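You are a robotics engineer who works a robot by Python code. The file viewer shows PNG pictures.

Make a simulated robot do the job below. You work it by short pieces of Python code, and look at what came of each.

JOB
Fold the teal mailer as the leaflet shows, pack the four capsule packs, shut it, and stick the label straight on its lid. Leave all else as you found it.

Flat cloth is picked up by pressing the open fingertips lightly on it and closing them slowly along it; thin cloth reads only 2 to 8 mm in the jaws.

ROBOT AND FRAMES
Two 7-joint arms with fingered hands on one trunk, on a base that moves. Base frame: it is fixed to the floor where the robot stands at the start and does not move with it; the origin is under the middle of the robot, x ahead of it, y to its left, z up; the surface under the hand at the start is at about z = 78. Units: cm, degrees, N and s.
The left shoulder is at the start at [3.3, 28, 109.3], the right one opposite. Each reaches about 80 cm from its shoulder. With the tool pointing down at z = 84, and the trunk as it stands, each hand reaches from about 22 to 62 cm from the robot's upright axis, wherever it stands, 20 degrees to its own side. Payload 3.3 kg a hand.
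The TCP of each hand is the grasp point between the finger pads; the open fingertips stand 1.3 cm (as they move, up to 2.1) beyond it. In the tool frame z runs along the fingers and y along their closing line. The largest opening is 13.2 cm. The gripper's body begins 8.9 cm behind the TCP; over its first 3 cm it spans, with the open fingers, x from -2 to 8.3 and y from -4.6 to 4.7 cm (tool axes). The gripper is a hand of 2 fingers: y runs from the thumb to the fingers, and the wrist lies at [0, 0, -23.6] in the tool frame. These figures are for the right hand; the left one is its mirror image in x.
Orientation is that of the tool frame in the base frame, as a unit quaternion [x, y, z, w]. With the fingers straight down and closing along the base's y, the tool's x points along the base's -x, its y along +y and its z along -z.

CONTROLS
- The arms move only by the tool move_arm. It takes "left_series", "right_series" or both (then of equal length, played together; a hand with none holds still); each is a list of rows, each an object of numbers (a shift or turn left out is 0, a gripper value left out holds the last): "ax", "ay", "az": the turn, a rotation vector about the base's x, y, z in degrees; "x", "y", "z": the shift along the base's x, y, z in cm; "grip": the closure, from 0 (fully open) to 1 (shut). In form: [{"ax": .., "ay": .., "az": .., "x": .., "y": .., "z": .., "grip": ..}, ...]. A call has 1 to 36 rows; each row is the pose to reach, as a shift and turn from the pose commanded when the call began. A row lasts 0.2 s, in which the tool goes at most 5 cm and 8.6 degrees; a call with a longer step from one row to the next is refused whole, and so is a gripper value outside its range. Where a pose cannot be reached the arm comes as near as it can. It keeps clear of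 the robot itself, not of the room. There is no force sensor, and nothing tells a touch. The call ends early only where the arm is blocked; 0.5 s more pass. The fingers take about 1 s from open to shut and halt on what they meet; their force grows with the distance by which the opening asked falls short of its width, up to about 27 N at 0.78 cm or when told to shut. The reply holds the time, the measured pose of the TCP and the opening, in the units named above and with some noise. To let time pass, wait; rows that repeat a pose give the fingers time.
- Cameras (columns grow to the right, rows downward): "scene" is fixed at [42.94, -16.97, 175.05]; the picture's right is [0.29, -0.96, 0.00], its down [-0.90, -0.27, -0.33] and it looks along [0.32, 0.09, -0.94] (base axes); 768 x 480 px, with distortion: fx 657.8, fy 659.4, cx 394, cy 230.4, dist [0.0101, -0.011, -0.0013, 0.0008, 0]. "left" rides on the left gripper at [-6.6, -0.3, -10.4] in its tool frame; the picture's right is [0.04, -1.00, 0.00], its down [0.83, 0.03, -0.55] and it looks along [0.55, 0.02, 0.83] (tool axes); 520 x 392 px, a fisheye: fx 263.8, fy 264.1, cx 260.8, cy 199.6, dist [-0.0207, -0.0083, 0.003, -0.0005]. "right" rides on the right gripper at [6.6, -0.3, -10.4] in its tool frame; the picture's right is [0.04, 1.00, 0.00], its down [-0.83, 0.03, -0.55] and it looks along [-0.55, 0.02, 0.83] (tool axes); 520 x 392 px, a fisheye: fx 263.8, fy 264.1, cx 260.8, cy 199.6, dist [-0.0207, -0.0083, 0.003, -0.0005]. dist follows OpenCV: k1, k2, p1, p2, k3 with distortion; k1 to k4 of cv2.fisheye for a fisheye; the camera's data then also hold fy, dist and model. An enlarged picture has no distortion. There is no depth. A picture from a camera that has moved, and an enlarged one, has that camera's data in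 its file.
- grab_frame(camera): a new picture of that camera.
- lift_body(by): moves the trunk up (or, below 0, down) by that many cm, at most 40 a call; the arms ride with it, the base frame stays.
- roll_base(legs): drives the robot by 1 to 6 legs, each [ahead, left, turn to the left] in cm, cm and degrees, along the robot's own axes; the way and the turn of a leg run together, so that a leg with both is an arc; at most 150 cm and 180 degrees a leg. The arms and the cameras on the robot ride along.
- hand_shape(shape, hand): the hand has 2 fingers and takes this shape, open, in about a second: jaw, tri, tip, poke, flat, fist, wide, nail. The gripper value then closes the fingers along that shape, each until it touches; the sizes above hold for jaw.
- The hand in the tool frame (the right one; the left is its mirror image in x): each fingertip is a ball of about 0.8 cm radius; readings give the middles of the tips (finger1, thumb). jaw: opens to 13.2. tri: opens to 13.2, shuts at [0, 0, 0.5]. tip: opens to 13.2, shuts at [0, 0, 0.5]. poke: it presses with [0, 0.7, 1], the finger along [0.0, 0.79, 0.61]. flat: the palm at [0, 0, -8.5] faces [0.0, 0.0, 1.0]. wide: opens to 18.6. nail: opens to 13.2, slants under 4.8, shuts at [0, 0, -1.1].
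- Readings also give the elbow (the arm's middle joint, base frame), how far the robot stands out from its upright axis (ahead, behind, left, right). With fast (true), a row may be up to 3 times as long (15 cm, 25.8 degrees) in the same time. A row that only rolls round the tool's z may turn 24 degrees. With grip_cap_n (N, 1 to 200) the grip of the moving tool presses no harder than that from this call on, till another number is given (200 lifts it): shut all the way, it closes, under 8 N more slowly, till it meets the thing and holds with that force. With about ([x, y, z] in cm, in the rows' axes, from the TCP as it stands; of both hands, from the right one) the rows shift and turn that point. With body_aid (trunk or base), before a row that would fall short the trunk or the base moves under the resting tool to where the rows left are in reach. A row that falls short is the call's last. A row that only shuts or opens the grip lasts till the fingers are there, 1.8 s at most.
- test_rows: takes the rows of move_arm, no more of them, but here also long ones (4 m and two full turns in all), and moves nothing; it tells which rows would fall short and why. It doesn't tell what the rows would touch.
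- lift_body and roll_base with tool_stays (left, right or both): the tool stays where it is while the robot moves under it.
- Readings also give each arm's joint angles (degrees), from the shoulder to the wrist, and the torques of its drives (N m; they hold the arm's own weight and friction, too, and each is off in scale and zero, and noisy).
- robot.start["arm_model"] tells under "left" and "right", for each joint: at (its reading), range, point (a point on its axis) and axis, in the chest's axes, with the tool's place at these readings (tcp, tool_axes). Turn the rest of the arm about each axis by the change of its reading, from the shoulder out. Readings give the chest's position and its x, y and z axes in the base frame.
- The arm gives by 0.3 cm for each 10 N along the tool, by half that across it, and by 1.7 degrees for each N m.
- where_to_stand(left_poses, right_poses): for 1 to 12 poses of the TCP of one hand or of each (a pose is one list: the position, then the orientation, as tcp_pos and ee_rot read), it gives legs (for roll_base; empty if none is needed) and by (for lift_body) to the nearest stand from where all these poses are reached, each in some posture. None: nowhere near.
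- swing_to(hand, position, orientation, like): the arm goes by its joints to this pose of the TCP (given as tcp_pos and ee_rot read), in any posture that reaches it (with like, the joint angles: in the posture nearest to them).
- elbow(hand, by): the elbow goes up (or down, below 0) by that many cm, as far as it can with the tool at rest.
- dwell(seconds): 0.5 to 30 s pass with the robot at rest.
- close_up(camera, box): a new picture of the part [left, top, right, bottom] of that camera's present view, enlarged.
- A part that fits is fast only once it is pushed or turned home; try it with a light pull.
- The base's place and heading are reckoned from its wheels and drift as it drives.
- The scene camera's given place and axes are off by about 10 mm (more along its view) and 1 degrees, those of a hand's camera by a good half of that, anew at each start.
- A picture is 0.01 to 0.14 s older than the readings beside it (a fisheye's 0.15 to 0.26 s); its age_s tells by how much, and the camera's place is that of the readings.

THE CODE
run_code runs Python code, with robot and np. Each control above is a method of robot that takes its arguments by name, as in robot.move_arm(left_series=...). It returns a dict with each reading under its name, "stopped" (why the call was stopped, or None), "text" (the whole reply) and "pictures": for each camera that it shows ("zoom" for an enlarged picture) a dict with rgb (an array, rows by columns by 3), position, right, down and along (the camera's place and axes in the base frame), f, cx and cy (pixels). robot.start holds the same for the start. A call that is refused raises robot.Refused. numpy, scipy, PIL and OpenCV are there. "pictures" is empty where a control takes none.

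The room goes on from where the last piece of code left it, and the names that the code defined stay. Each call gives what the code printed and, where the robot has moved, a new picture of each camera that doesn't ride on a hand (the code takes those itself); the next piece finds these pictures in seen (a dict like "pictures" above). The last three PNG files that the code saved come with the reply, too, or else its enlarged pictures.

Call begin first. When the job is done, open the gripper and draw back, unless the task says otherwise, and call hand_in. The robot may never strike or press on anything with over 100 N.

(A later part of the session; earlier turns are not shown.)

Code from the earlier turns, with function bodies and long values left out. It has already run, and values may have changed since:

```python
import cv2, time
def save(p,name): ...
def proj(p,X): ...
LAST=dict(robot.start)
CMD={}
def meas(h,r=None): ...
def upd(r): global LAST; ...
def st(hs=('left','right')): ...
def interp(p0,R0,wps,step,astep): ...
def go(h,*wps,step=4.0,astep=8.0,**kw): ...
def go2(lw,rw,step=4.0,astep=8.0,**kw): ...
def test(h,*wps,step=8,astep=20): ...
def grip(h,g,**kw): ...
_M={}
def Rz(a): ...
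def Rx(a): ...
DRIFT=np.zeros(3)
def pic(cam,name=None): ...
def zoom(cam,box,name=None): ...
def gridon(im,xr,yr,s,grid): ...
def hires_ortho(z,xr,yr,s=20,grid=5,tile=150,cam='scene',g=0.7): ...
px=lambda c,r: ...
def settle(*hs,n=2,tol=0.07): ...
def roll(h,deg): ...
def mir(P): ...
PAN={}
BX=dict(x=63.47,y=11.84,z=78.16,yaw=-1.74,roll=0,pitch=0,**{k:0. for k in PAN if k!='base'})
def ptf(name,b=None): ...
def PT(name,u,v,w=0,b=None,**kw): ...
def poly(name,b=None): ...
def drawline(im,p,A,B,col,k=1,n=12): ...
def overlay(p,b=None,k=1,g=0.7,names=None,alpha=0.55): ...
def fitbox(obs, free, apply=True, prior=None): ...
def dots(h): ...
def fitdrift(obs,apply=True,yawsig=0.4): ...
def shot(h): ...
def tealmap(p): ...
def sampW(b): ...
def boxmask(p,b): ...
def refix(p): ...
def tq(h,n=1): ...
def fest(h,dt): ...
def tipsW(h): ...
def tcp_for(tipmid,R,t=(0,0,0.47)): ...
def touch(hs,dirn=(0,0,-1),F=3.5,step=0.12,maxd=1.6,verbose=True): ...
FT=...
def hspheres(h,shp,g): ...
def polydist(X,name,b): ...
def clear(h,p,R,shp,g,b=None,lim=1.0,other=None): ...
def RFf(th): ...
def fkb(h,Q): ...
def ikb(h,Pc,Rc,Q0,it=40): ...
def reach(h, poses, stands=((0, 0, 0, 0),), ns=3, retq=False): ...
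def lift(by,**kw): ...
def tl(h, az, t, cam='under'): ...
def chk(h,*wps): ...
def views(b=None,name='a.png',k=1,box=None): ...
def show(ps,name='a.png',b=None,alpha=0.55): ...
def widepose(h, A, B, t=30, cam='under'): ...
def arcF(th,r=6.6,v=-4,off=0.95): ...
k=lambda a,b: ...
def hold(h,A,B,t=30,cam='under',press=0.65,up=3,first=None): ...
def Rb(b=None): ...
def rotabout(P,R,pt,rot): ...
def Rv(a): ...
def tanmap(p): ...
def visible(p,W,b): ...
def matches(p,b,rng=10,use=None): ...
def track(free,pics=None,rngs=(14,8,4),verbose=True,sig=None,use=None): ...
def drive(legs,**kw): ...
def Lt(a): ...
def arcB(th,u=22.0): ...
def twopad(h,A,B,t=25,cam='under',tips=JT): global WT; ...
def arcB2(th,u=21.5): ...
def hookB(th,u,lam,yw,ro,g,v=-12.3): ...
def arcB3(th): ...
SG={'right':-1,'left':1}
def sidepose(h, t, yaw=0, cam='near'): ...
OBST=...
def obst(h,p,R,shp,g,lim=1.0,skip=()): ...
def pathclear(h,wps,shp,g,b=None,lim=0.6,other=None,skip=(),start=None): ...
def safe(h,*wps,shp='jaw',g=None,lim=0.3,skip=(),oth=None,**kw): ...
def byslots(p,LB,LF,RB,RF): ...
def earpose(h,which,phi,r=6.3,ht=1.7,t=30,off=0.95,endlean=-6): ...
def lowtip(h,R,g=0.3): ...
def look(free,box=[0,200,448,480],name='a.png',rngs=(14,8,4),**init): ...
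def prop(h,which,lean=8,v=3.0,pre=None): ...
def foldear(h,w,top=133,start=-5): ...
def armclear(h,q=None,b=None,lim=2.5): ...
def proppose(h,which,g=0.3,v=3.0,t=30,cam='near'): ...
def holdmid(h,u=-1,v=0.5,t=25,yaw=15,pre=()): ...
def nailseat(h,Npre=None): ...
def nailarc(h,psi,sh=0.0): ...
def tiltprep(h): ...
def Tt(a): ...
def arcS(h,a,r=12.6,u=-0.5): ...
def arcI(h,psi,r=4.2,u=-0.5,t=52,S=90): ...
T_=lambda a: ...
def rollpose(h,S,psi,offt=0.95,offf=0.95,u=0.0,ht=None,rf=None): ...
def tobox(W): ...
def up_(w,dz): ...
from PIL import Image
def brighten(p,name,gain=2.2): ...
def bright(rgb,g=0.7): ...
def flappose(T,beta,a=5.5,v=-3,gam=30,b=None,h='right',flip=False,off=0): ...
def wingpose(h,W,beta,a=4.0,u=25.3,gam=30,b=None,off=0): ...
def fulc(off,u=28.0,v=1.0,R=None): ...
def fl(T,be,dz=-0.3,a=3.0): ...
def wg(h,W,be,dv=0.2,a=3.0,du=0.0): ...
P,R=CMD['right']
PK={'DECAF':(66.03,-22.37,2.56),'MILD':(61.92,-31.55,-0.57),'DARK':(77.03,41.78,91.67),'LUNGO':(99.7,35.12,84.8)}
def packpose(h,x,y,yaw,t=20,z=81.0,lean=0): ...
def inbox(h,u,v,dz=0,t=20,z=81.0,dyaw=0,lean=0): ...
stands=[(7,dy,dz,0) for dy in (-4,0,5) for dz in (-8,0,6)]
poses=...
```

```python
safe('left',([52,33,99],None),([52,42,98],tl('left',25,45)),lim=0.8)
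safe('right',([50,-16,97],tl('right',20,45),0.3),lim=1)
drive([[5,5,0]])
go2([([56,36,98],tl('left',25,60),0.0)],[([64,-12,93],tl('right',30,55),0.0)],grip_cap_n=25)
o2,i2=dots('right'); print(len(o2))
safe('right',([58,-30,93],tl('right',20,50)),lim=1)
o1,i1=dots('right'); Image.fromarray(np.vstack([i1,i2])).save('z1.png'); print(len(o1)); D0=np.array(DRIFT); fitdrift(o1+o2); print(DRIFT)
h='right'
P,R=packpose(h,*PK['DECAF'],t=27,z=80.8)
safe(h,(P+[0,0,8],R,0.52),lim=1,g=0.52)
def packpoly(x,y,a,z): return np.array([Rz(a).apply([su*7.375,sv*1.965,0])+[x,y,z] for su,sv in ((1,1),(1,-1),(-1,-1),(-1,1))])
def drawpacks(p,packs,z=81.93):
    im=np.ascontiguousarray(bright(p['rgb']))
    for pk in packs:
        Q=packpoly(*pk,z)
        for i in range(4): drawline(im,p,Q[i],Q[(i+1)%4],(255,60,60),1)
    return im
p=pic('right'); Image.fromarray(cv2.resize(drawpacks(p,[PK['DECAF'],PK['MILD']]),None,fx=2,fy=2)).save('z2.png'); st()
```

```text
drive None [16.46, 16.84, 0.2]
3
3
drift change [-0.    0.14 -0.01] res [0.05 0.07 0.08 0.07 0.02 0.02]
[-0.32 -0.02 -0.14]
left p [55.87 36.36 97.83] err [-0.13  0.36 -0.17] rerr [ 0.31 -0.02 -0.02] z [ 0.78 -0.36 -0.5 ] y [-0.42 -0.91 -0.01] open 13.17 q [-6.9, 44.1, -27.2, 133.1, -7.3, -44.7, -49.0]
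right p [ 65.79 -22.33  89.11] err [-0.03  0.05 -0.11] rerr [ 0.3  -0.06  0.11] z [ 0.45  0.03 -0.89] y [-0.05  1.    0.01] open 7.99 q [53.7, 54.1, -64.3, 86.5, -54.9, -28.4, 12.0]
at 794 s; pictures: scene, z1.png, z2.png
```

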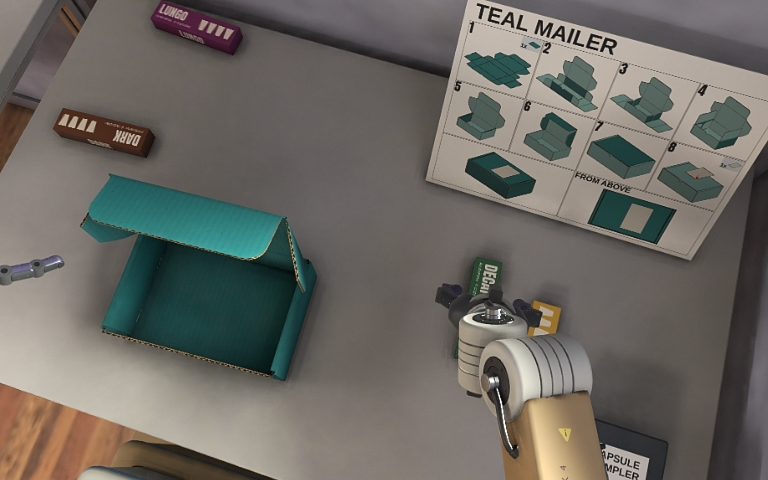

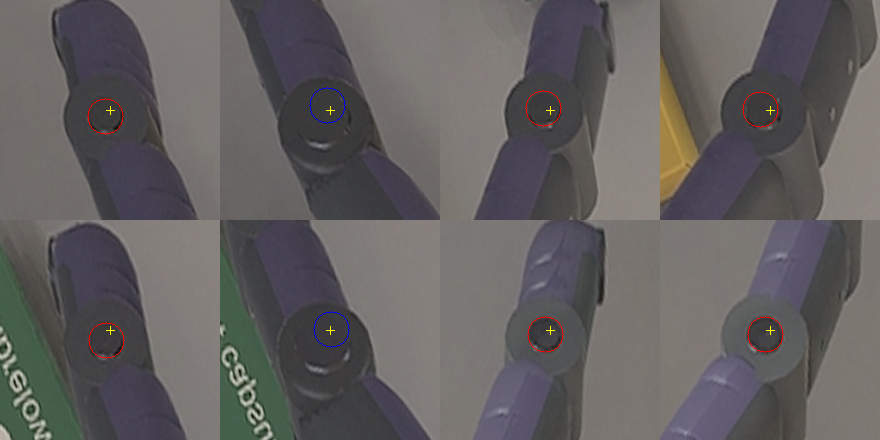

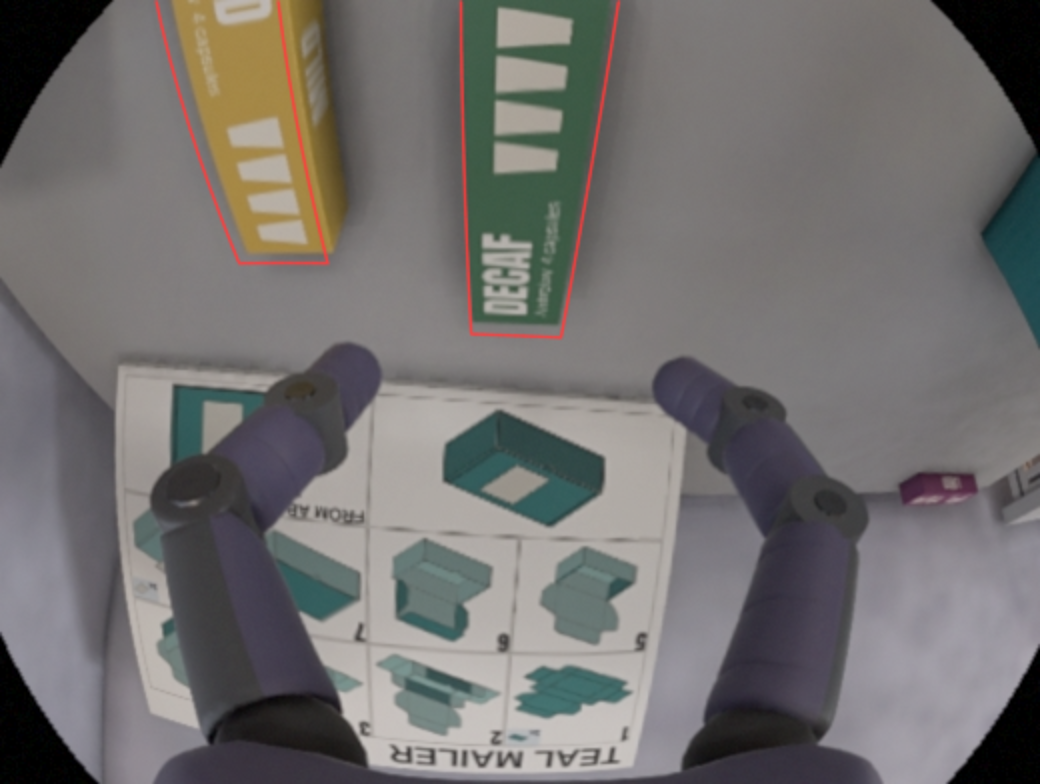

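```python
for n in PK: PK[n]=(PK[n][0],PK[n][1]+0.14,PK[n][2])
upd(robot.dwell(seconds=0.6)); p=pic('right'); a=drawpacks(p,[PK['DECAF'],PK['MILD']])
P,R=packpose(h,*PK['DECAF'],t=27,z=80.8)
safe(h,(P+[0,0,3],R),(P,R),lim=0.3,step=2)
upd(robot.dwell(seconds=0.6)); p=pic('right'); b=drawpacks(p,[PK['DECAF'],PK['MILD']])
grip(h,1.0,grip_cap_n=10); upd(robot.dwell(seconds=0.5)); print(LAST['right_opening'],tipsW(h).round(2))
p=pic('right'); c=drawpacks(p,[PK['DECAF'],PK['MILD']])
Image.fromarray(np.hstack([a,b,c])).save('z2.png'); st()
```

```text
3.66 [[ 65.93 -19.53  80.79]
 [ 66.14 -24.63  80.91]]
left p [55.84 36.34 97.85] err [-0.16  0.34 -0.15] rerr [ 0.31 -0.02 -0.02] z [ 0.78 -0.36 -0.5 ] y [-0.42 -0.91 -0.01] open 13.17 q [-6.7, 44.1, -27.3, 133.0, -7.4, -44.7, -48.9]
right p [ 65.87 -22.12  81.27] err [0.05 0.12 0.05] rerr [0.27 0.16 0.22] z [ 0.45  0.03 -0.89] y [-0.05  1.    0.  ] open 3.66 q [46.6, 47.9, -68.2, 74.0, -39.5, -26.1, 1.0]
at 799 s; pictures: scene, z2.png
```

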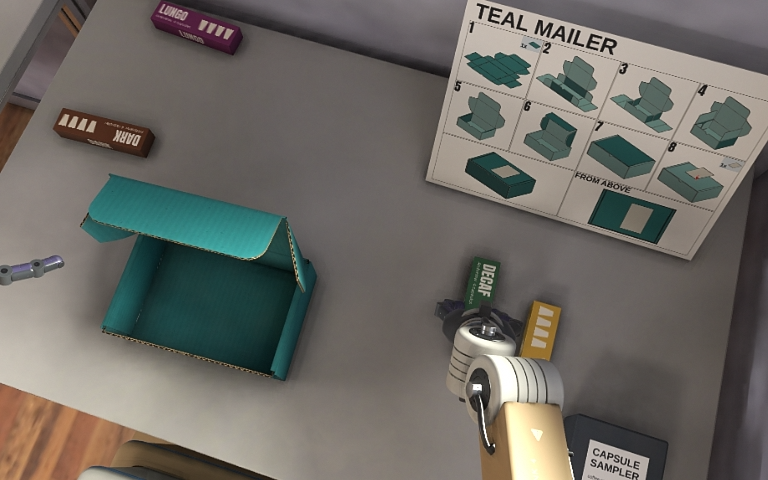

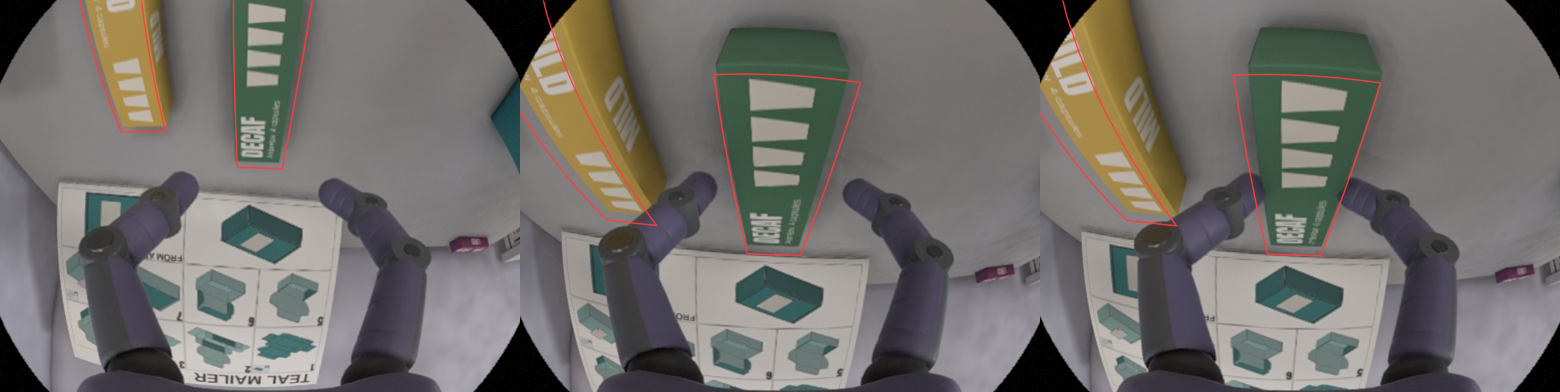

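```python
C=pic('scene')['position']; print(C)
k=(C[2]-80.8)/(C[2]-81.9)
for n,(x,y,a) in list(PK.items()): PK[n]=(C[0]+(x-C[0])*k,C[1]+(y-C[1])*k,a); OBST[n]=(*PK[n],14.92,3.98,2.8)
print(PK)
def packpoly(x,y,a,z): return np.array([Rz(a).apply([su*7.46,sv*1.99,0])+[x,y,z] for su,sv in ((1,1),(1,-1),(-1,-1),(-1,1))])
grip(h,0.6); 
PK['DECAF']=(PK['DECAF'][0],PK['DECAF'][1]+0.2,PK['DECAF'][2])
P,R=packpose(h,*PK['DECAF'],t=27,z=79.85); go(h,(P,R),step=1)
grip(h,1.0,grip_cap_n=10); upd(robot.dwell(seconds=0.5)); print(LAST['right_opening'],tipsW(h).round(2))
p=pic('right'); c=drawpacks(p,[PK['DECAF'],PK['MILD']],80.8)
Image.fromarray(cv2.resize(c,None,fx=2,fy=2)).save('z2.png'); st()
```

```text
[ 42.73 -17.04 174.2 ]
{'DECAF': (np.float64(66.30764163096896), np.float64(-22.29182167283585), 2.56), 'MILD': (np.float64(62.148661083992565), np.float64(-31.581223478491165), -0.57), 'DARK': (np.float64(77.43873311922697), np.float64(42.62268005186878), 91.67), 'LUNGO': (np.float64(100.3789007591187), np.float64(35.88331011443256), 84.8)}
3.59 [[ 66.25 -19.36  79.85]
 [ 66.41 -24.5   79.86]]
left p [55.84 36.34 97.85] err [-0.16  0.34 -0.15] rerr [ 0.31 -0.02 -0.02] z [ 0.78 -0.36 -0.5 ] y [-0.42 -0.91 -0.01] open 13.17 q [-6.8, 44.1, -27.3, 133.0, -7.4, -44.7, -48.9]
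right p [ 66.12 -22.    80.24] err [ 0.03  0.1  -0.03] rerr [-0.17 -0.08  0.11] z [ 0.45  0.02 -0.89] y [-0.05  1.   -0.  ] open 3.59 q [46.1, 46.4, -68.8, 71.5, -37.7, -25.9, -0.4]
at 803 s; pictures: scene, z2.png
```

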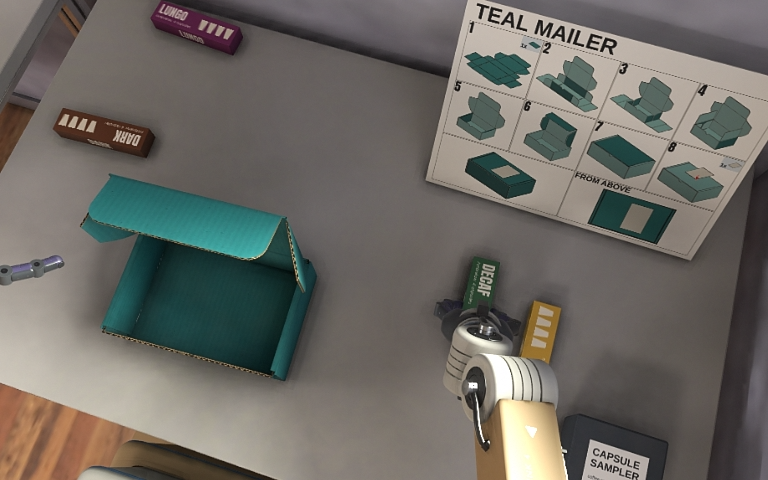

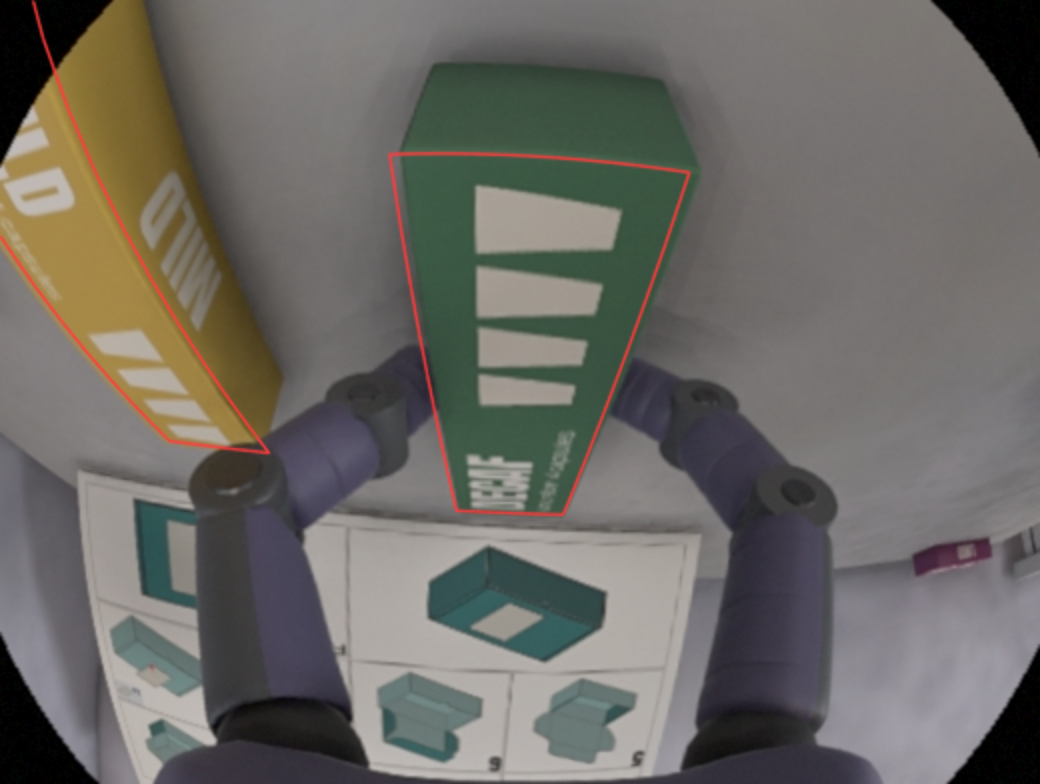

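```python
for t in (12,16,20,24,27):
    print(t,[ (dz,clear('right',*inbox('right',0.25,-4,dz,t,z=79.85),'jaw',0.72,lim=1.6)[:3]) for dz in (0,8.6)])
for t in (16,20):
    wps=[packpose(h,*PK['DECAF'],t=t,z=79.85),packpose(h,*PK['DECAF'],t=t,z=89.5),packpose(h,52,-8,15,t=t,z=89.5),inbox(h,-7,-4,9,t,79.85),inbox(h,0.25,-4,8.6,t,79.85),inbox(h,0.25,-4,0,t,79.85),inbox(h,0.25,2.5,8.6,t,79.85),inbox(h,0.25,2.5,0,t,79.85)]
    print(t,test(h,*wps)[:300])
```

```text
12 [(0, [(1.01, 'base', 'ftip'), (1.1, 'IR', 't1'), (1.25, 'table', 'ftip')]), (8.6, [(1.41, 'T', 'wrist')])]
16 [(0, [(1.01, 'base', 'ftip'), (1.1, 'IR', 't1'), (1.19, 'F', 'cam')]), (8.6, [])]
20 [(0, [(0.8, 'F', 'cam'), (1.01, 'base', 'ftip'), (1.1, 'IR', 't1')]), (8.6, [])]
24 [(0, [(0.61, 'F', 'cam'), (1.01, 'base', 'ftip'), (1.1, 'IR', 't1')]), (8.6, [])]
27 [(0, [(0.63, 'F', 'cam'), (1.01, 'base', 'ftip'), (1.1, 'IR', 't1')]), (8.6, [])]
16 every row is in reach
right fingertips at the last pose, as now bent (base frame): [[56.4, 19.5, 80.1], [56.5, 14.4, 80.2]]
20 every row is in reach
right fingertips at the last pose, as now bent (base frame): [[56.4, 19.5, 80.1], [56.5, 14.4, 80.2]]
at 803 s; pictures: scene
```

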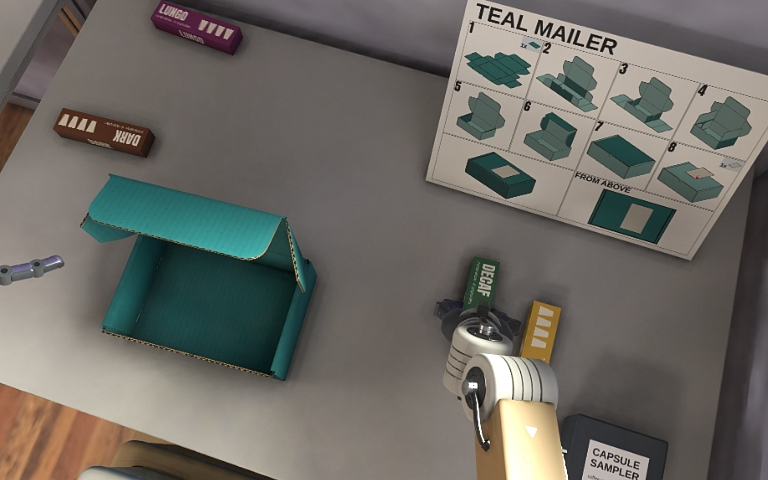

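```python
TT=17; ZG=79.9
def packpts(P,R,rel):
    g=np.array([[a,b,c] for a in np.linspace(-7.46,7.46,9) for b in (-1.99,0,1.99) for c in (0,2.8)])
    return R.apply(rel[1].apply(g)+rel[0])+P
def packrel(h,x,y,a,z0=78.0):
    P,R=CMD[h]; return R.inv().apply(np.array([x,y,z0])-P),R.inv()*Rz(a)
def packclear(h,wps,rel,lim=0.8):
    best={}
    for k,(p,R,_) in enumerate(interp(*CMD[h],wps,0.7,4)):
        X=packpts(p,R,rel)
        for n in PAN:
            d=polydist(X,n,BX).min()-0.14
            if d<lim and (n not in best or d<best[n][0]): best[n]=(round(float(d),2),k)
    return best
grip(h,0.6); PK['DECAF']=(PK['DECAF'][0],PK['DECAF'][1]+0.1,PK['DECAF'][2])
go(h,packpose(h,*PK['DECAF'],t=TT,z=ZG),step=1,astep=4); grip(h,1.0,grip_cap_n=10); print(LAST['right_opening'])
REL=packrel(h,*PK['DECAF'])
go(h,packpose(h,*PK['DECAF'],t=TT,z=ZG+3),step=1); OBST.pop('DECAF')
wps=[packpose(h,62,-20,5,t=TT,z=89.3),packpose(h,51,-8,10,t=TT,z=89.3),inbox(h,-7.5,-12,9,TT,ZG),inbox(h,-7.5,-4,9,TT,ZG),inbox(h,0.0,-4,8.7,TT,ZG)]
print(packclear(h,wps,REL))
safe(h,*wps,step=3.5,lim=0.6); print(armclear(h))
upd(robot.dwell(seconds=0.6))
ps=track(['x','y','yaw','F','B','L'],[zoom('scene',[60,180,380,380]),pic('left'),pic('right')])
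def showpack(ps,h,rel,name='a.png'):
    P,R=meas(h); out=[]
    for p in ps:
        im=overlay(p,BX)
        for z in (2.8,):
            Q=R.apply(rel[1].apply(packpoly(0,0,0,z))+rel[0])+P
            for i in range(4): drawline(im,p,Q[i],Q[(i+1)%4],(255,255,255),1)
        out.append(cv2.resize(im,None,fx=720/im.shape[0],fy=720/im.shape[0],interpolation=cv2.INTER_CUBIC))
    Image.fromarray(np.hstack(out)).save(name)
showpack([ps[0],ps[2]],h,REL); st()
```

```text
3.53
{'L': (0.64, 73)}
[]
{'x': 57.17, 'y': 14.4, 'yaw': 2.11, 'F': 80.05, 'B': 94.97, 'L': -6.59} med 0.39 [139, 96, 207]
left p [55.96 36.56 97.81] err [-0.04  0.56 -0.19] rerr [ 0.3  -0.02  0.23] z [ 0.79 -0.36 -0.5 ] y [-0.42 -0.91 -0.  ] open 13.17 q [-6.8, 44.0, -27.7, 132.6, -6.6, -44.3, -49.6]
right p [56.13 10.69 89.29] err [-0.13  0.31 -0.04] rerr [-0.04 -0.14 -0.02] z [ 0.29  0.01 -0.96] y [-0.03  1.   -0.  ] open 3.49 q [87.6, -2.3, -114.9, 89.0, -65.1, -19.6, 89.6]
at 813 s; pictures: scene
```

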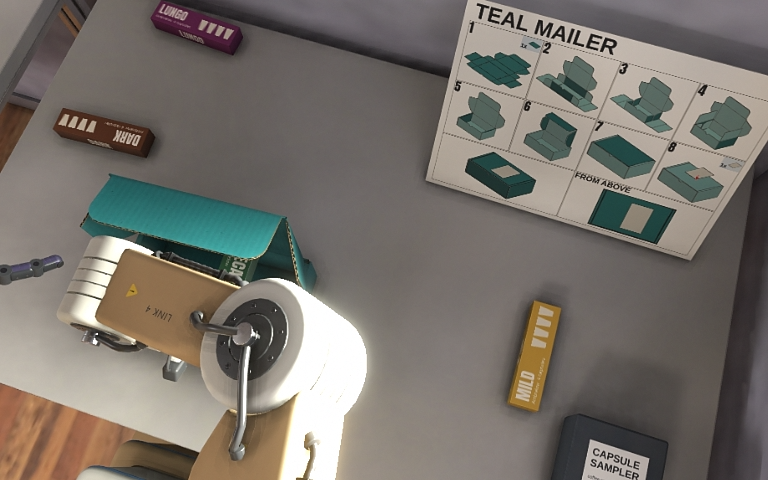

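```python
BX.update(x=56.27,y=14.39,yaw=1.87,F=87,B=88,L=1)
ps=track(['x','y','yaw','L'],[zoom('scene',[60,180,380,380]),pic('left'),pic('right')],rngs=(6,4))
showpack([ps[1],ps[2]],h,REL,'b.png')
```

```text
{'x': 56.22, 'y': 14.35, 'yaw': 2.08, 'L': 0.4} med 0.48 [155, 107, 177]
at 813 s; pictures: b.png
```

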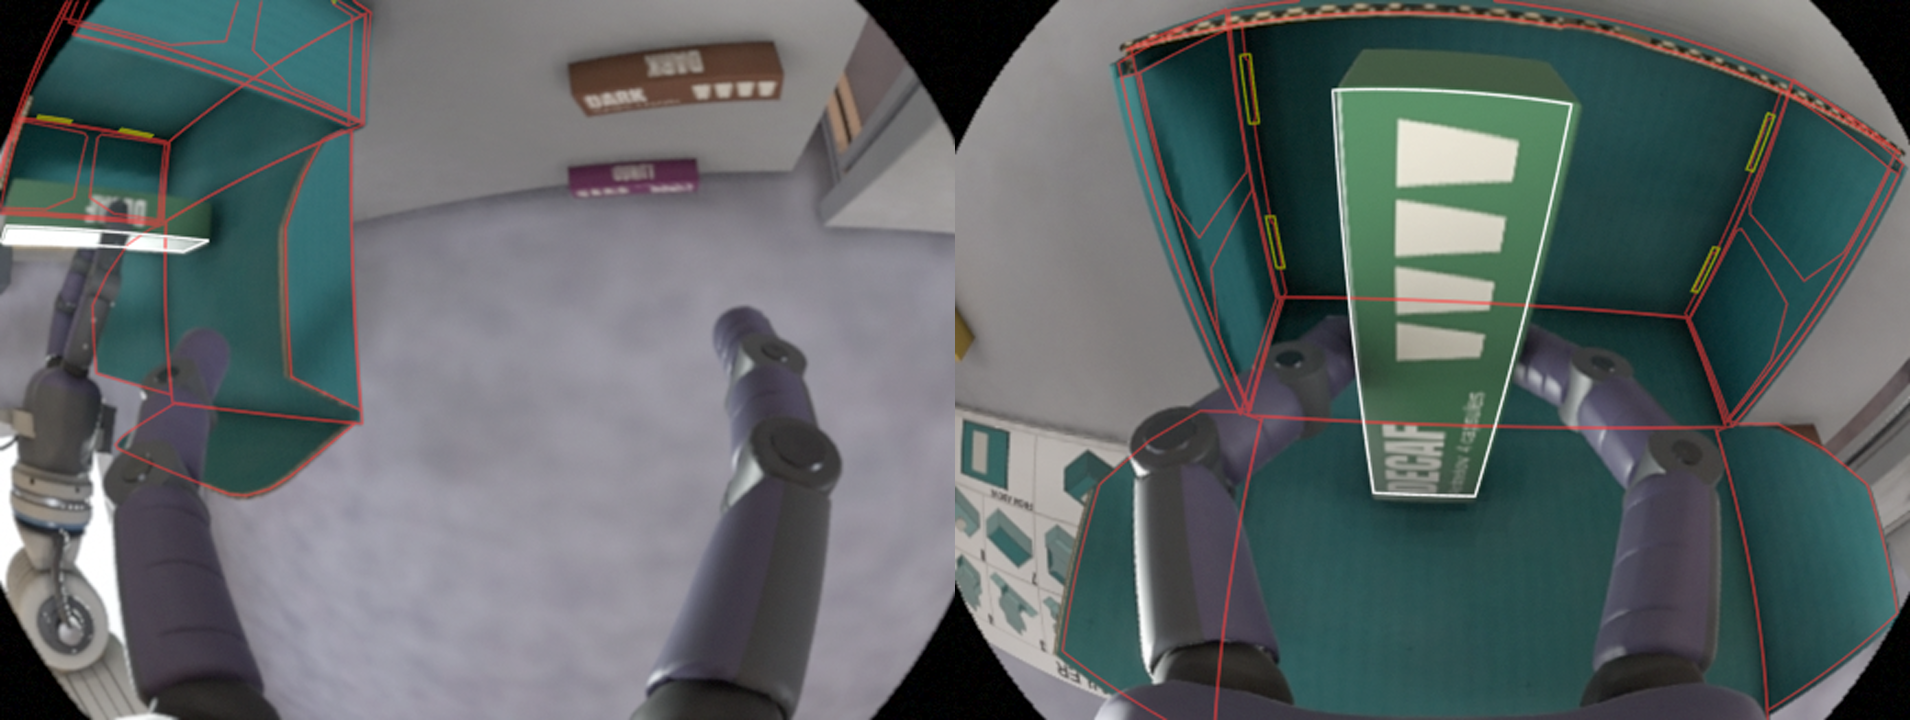

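```python
wps=[inbox(h,0.1,-4,7,TT,ZG),inbox(h,0.2,-4,4,TT,ZG)]
print(packclear(h,wps,REL)); safe(h,*wps,step=1.2,lim=0.5)
upd(robot.dwell(seconds=0.5)); pa=pic('right'); showpack([pa],h,REL,'b1.png')
safe(h,inbox(h,0.25,-4,0.05,TT,ZG),step=1.0,lim=0.5)
upd(robot.dwell(seconds=0.5)); showpack([pic('right')],h,REL,'b2.png'); st(); print(armclear(h))
```

```text
{'B': (0.29, 7), 'L': (0.47, 5), 'F': (0.77, 7)}
left p [55.96 36.56 97.81] err [-0.04  0.56 -0.19] rerr [ 0.3  -0.02  0.23] z [ 0.79 -0.36 -0.5 ] y [-0.42 -0.91 -0.  ] open 13.17 q [-6.8, 44.0, -27.7, 132.6, -6.7, -44.3, -49.6]
right p [56.37 10.35 80.65] err [-0.11 -0.01 -0.03] rerr [-0.04 -0.14 -0.24] z [ 0.29  0.01 -0.96] y [-0.03  1.   -0.  ] open 3.49 q [75.8, -4.6, -121.6, 74.4, -53.8, -23.3, 78.5]
[]
at 817 s; pictures: scene, b1.png, b2.png
```

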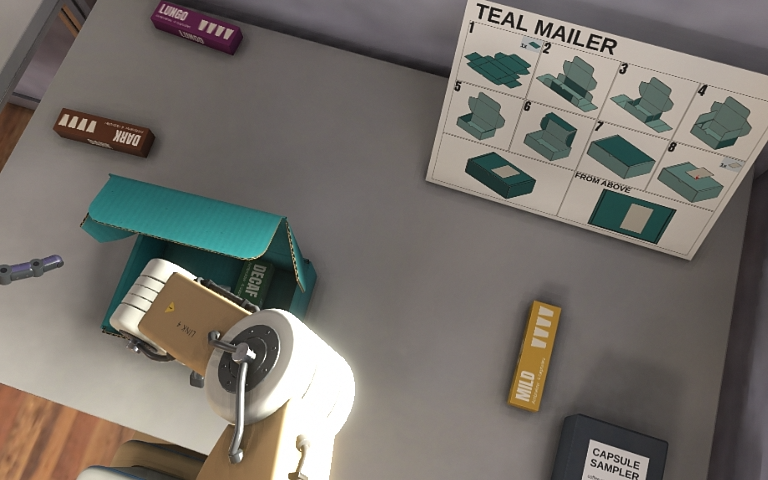

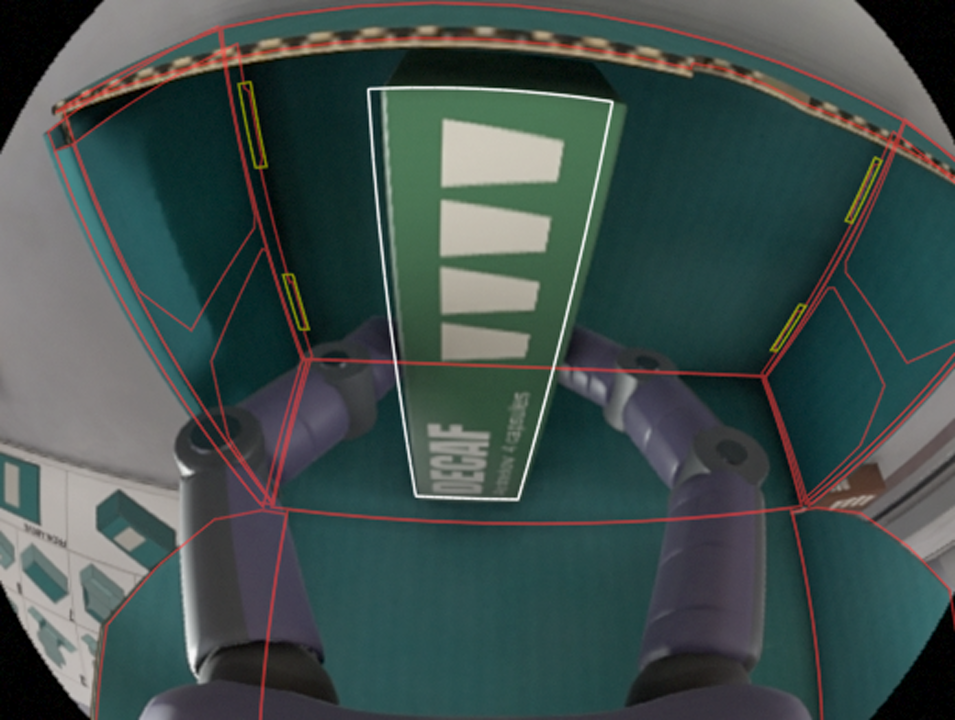

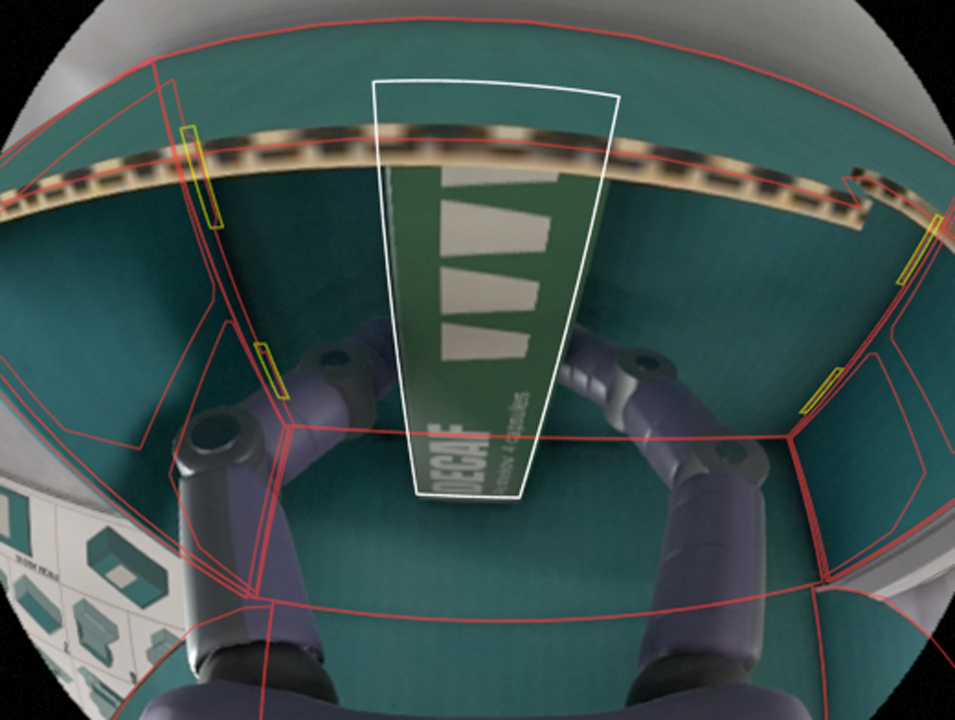

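```python
go(h,inbox(h,0.45,-4,0.0,TT,ZG),step=0.5); grip(h,0.66)
safe(h,inbox(h,0.2,-3.8,2,TT,ZG),inbox(h,-1,-3.5,8,TT,ZG),inbox(h,-6,-5,9.5,TT,ZG),packpose(h,51,-8,5,t=TT,z=90),packpose(h,*PK['MILD'],t=TT,z=86)+(0.55,),step=3.5,lim=0.4)
print(armclear(h)); upd(robot.dwell(seconds=0.6))
a=drawpacks(pic('right'),[PK['MILD']],80.8)
ps=look(['x','y','yaw','F','B','L'],box=[60,180,380,380],rngs=(6,4))
OBST.pop('MILD')
safe(h,packpose(h,*PK['MILD'],t=TT,z=ZG),step=2,lim=0.3); grip(h,1.0,grip_cap_n=10); upd(robot.dwell(seconds=0.5)); print(LAST['right_opening'],tipsW(h).round(2))
b=drawpacks(pic('right'),[PK['MILD']],80.8); Image.fromarray(np.hstack([a,b])).save('z2.png')
```

```text
[]
{'x': 56.68, 'y': 14.38, 'yaw': 2.06, 'F': 84.32, 'B': 90.69, 'L': -2.34} med 0.52 [314, 169, 0]
3.56 [[ 62.31 -28.93  79.75]
 [ 62.29 -34.03  79.84]]
at 827 s; pictures: scene, a.png, z2.png
```

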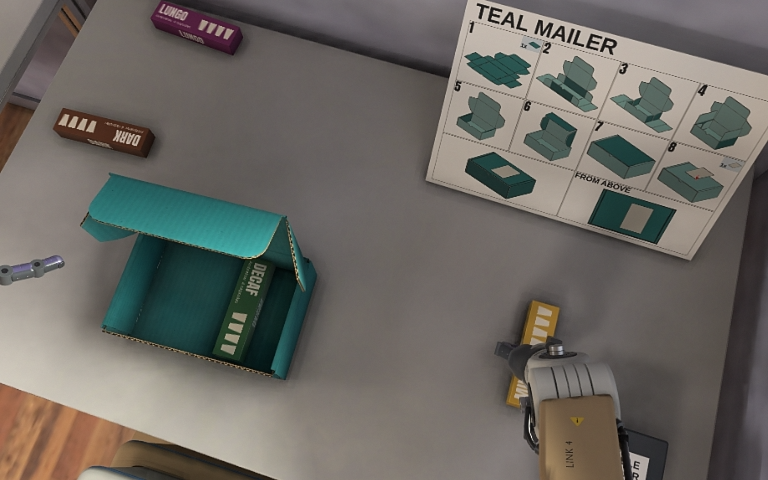

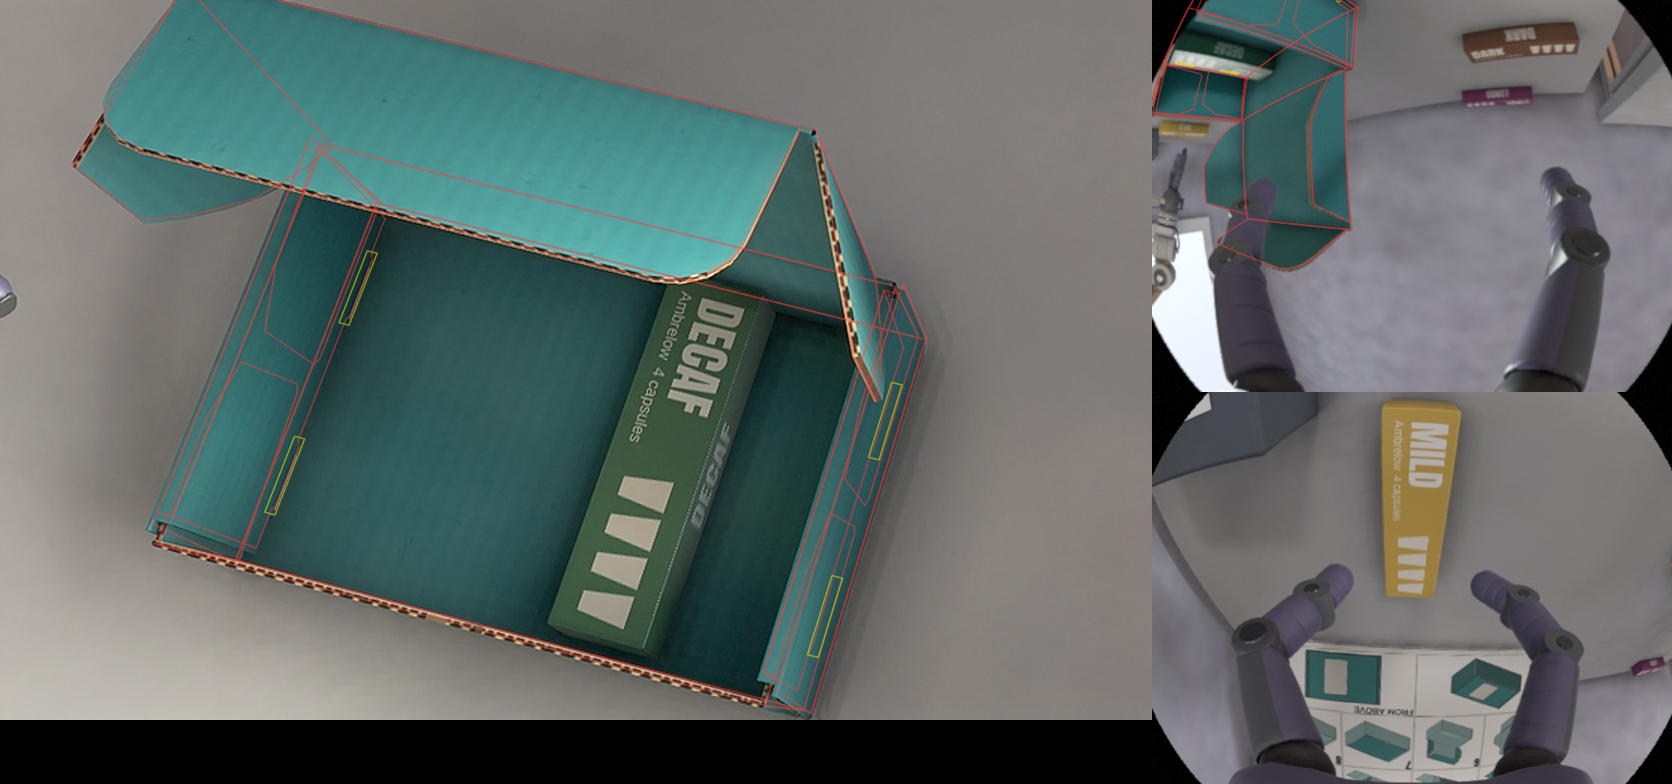

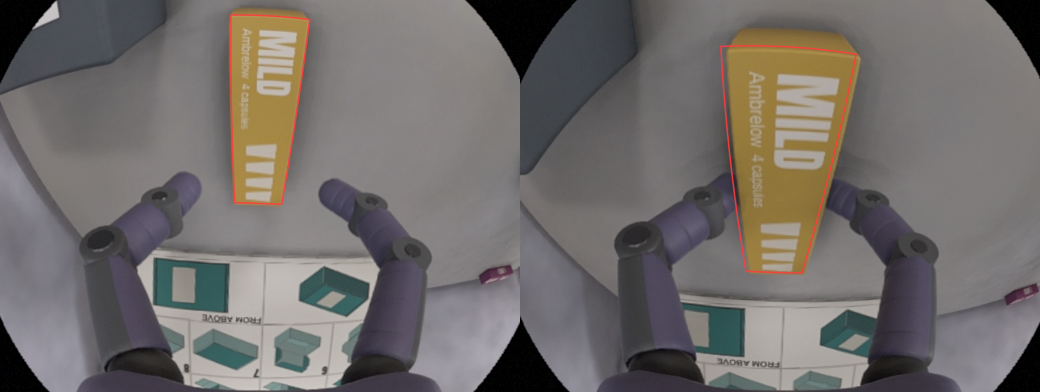

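```python
def boxortho(z,name=None,s=40,ur=(-10,10),vr=(-14,14),cam='scene',tile=100,g=0.6):
    # ortho picture in box axes (u up, v left)
    P=pic(cam); us=np.arange(ur[1],ur[0],-1/s); vs=np.arange(vr[1],vr[0],-1/s); U,V=np.meshgrid(us,vs,indexing='ij')
    W=Rb().apply(np.stack([U,V,0*U],-1).reshape(-1,3)).reshape(U.shape+(3,))+[BX['x'],BX['y'],z]
    uv=proj(P,W); H_,W_=P['rgb'].shape[:2]
    out=cv2.remap(P['rgb'],uv[...,0].astype(np.float32),uv[...,1].astype(np.float32),cv2.INTER_CUBIC)
    tw,th=(int(tile*1.6) if cam=='scene' else tile),tile
    for u in np.arange(max(0,uv[...,0].min()),min(W_,uv[...,0].max()),tw-12):
        for v in np.arange(max(0,uv[...,1].min()),min(H_,uv[...,1].max()),th-12):
            l=int(min(u,W_-tw)); t=int(min(v,H_-th))
            if ((uv[...,0]>=l)&(uv[...,0]<l+tw)&(uv[...,1]>=t)&(uv[...,1]<t+th)).sum()<50: continue
            p=zoom(cam,[l,t,l+tw,t+th]); q=proj(p,W).astype(np.float32); hh,w=p['rgb'].shape[:2]
            m=(q[...,0]>=3)&(q[...,0]<w-3)&(q[...,1]>=3)&(q[...,1]<hh-3); out[m]=cv2.remap(p['rgb'],q[...,0],q[...,1],cv2.INTER_LINEAR)[m]
    im=gridon(bright(out,g),ur,vr,s,1)
    if name: Image.fromarray(im).save(name)
    return im
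BX.update(x=56.3,y=14.38,yaw=2.06,F=87,B=88,L=0.4)
_=boxortho(86.0,'r1.png',s=50)
```

```text
at 827 s; pictures: r1.png
```

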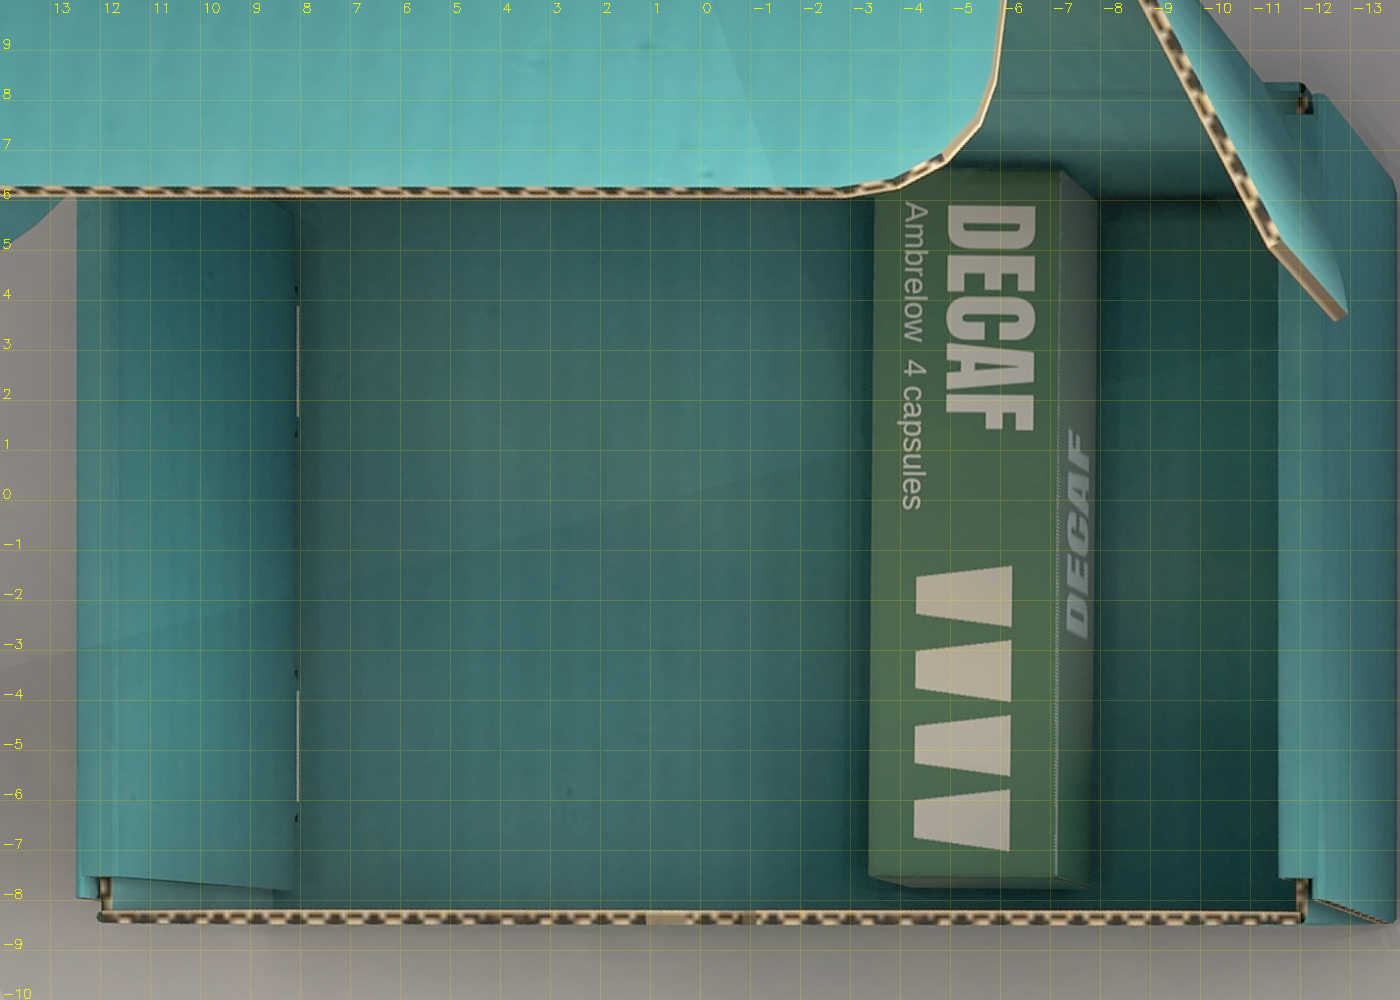

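```python
BX.update(x=56.37,y=14.38,yaw=1.98,F=86.6,B=88.5,L=0.0)
REL=packrel(h,PK['MILD'][0]+0.05,PK['MILD'][1]+0.05,PK['MILD'][2])
go(h,packpose(h,*PK['MILD'],t=TT,z=ZG+3),step=1)
V=3.3
wps=[packpose(h,60,-27,2,t=TT,z=89.3),packpose(h,51,-8,10,t=TT,z=89.3),inbox(h,-7.5,-12,9,TT,ZG),inbox(h,-7.5,-4,9,TT,ZG),inbox(h,-3,0,8.9,TT,ZG),inbox(h,-0.05,V,8.7,TT,ZG)]
print(packclear(h,wps,REL))
safe(h,*wps,step=3.5,lim=0.6); print(armclear(h))
upd(robot.dwell(seconds=0.6)); showpack([pic('left'),pic('right')],h,REL,'b1.png'); st()
```

```text
{'L': (0.58, 85)}
[]
left p [55.87 36.57 97.75] err [-0.13  0.57 -0.25] rerr [0.32 0.08 0.22] z [ 0.79 -0.36 -0.5 ] y [-0.42 -0.91 -0.  ] open 13.17 q [-6.4, 44.4, -27.9, 133.0, -6.8, -44.8, -49.0]
right p [56.09 17.82 89.58] err [0.02 0.15 0.25] rerr [ 0.04 -0.02  0.11] z [ 0.29  0.01 -0.96] y [-0.04  1.    0.  ] open 3.56 q [86.0, -15.7, -113.2, 73.0, -67.0, -14.9, 87.8]
at 833 s; pictures: scene, b1.png
```

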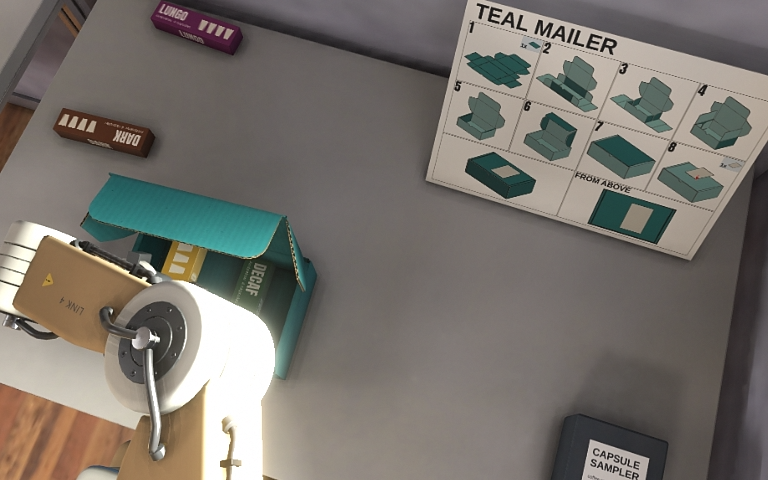

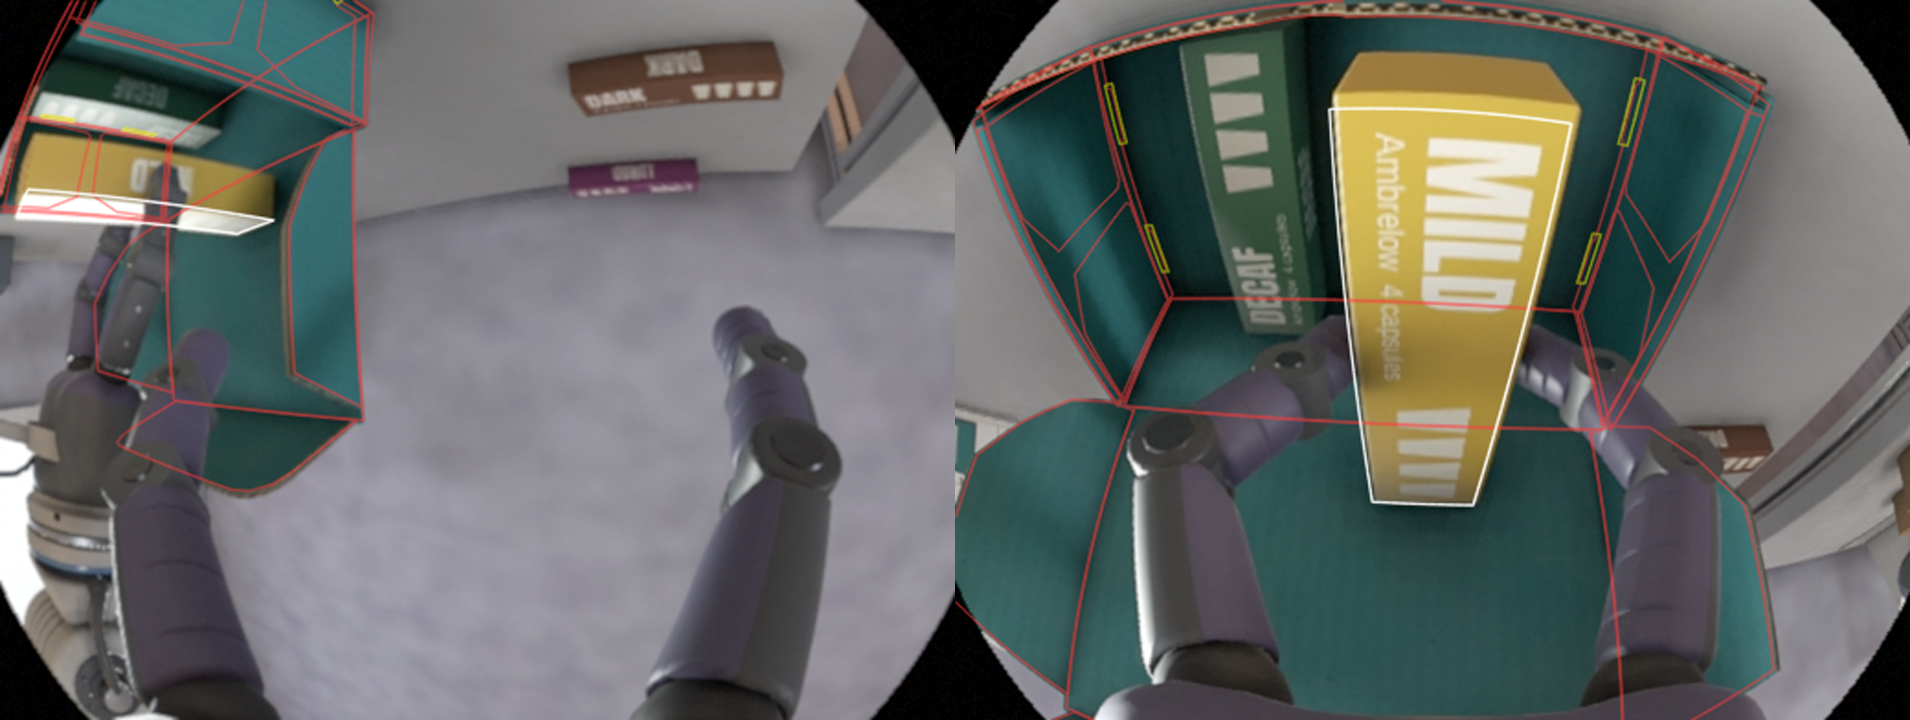

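```python
wps=[inbox(h,0.15,V,7,TT,ZG),inbox(h,0.25,V,4,TT,ZG),inbox(h,0.3,V,0.25,TT,ZG)]
safe(h,*wps,step=1.2,lim=0.5); print(armclear(h))
safe(h,inbox(h,0.3,-1.0,0.25,TT,ZG),step=0.7,lim=0.5)
upd(robot.dwell(seconds=0.5)); showpack([pic('left'),pic('right')],h,REL,'b2.png'); st()
```

```text
[]
left p [55.87 36.56 97.75] err [-0.13  0.56 -0.25] rerr [0.28 0.08 0.07] z [ 0.78 -0.36 -0.5 ] y [-0.42 -0.91 -0.  ] open 13.17 q [-6.4, 44.5, -27.9, 133.1, -6.9, -44.8, -48.8]
right p [56.64 13.51 80.95] err [0.07 0.12 0.07] rerr [ 0.04 -0.02  0.11] z [ 0.29  0.01 -0.96] y [-0.04  1.    0.  ] open 3.58 q [63.9, -4.6, -98.2, 65.0, -64.4, -36.7, 61.9]
at 839 s; pictures: scene, b2.png
```

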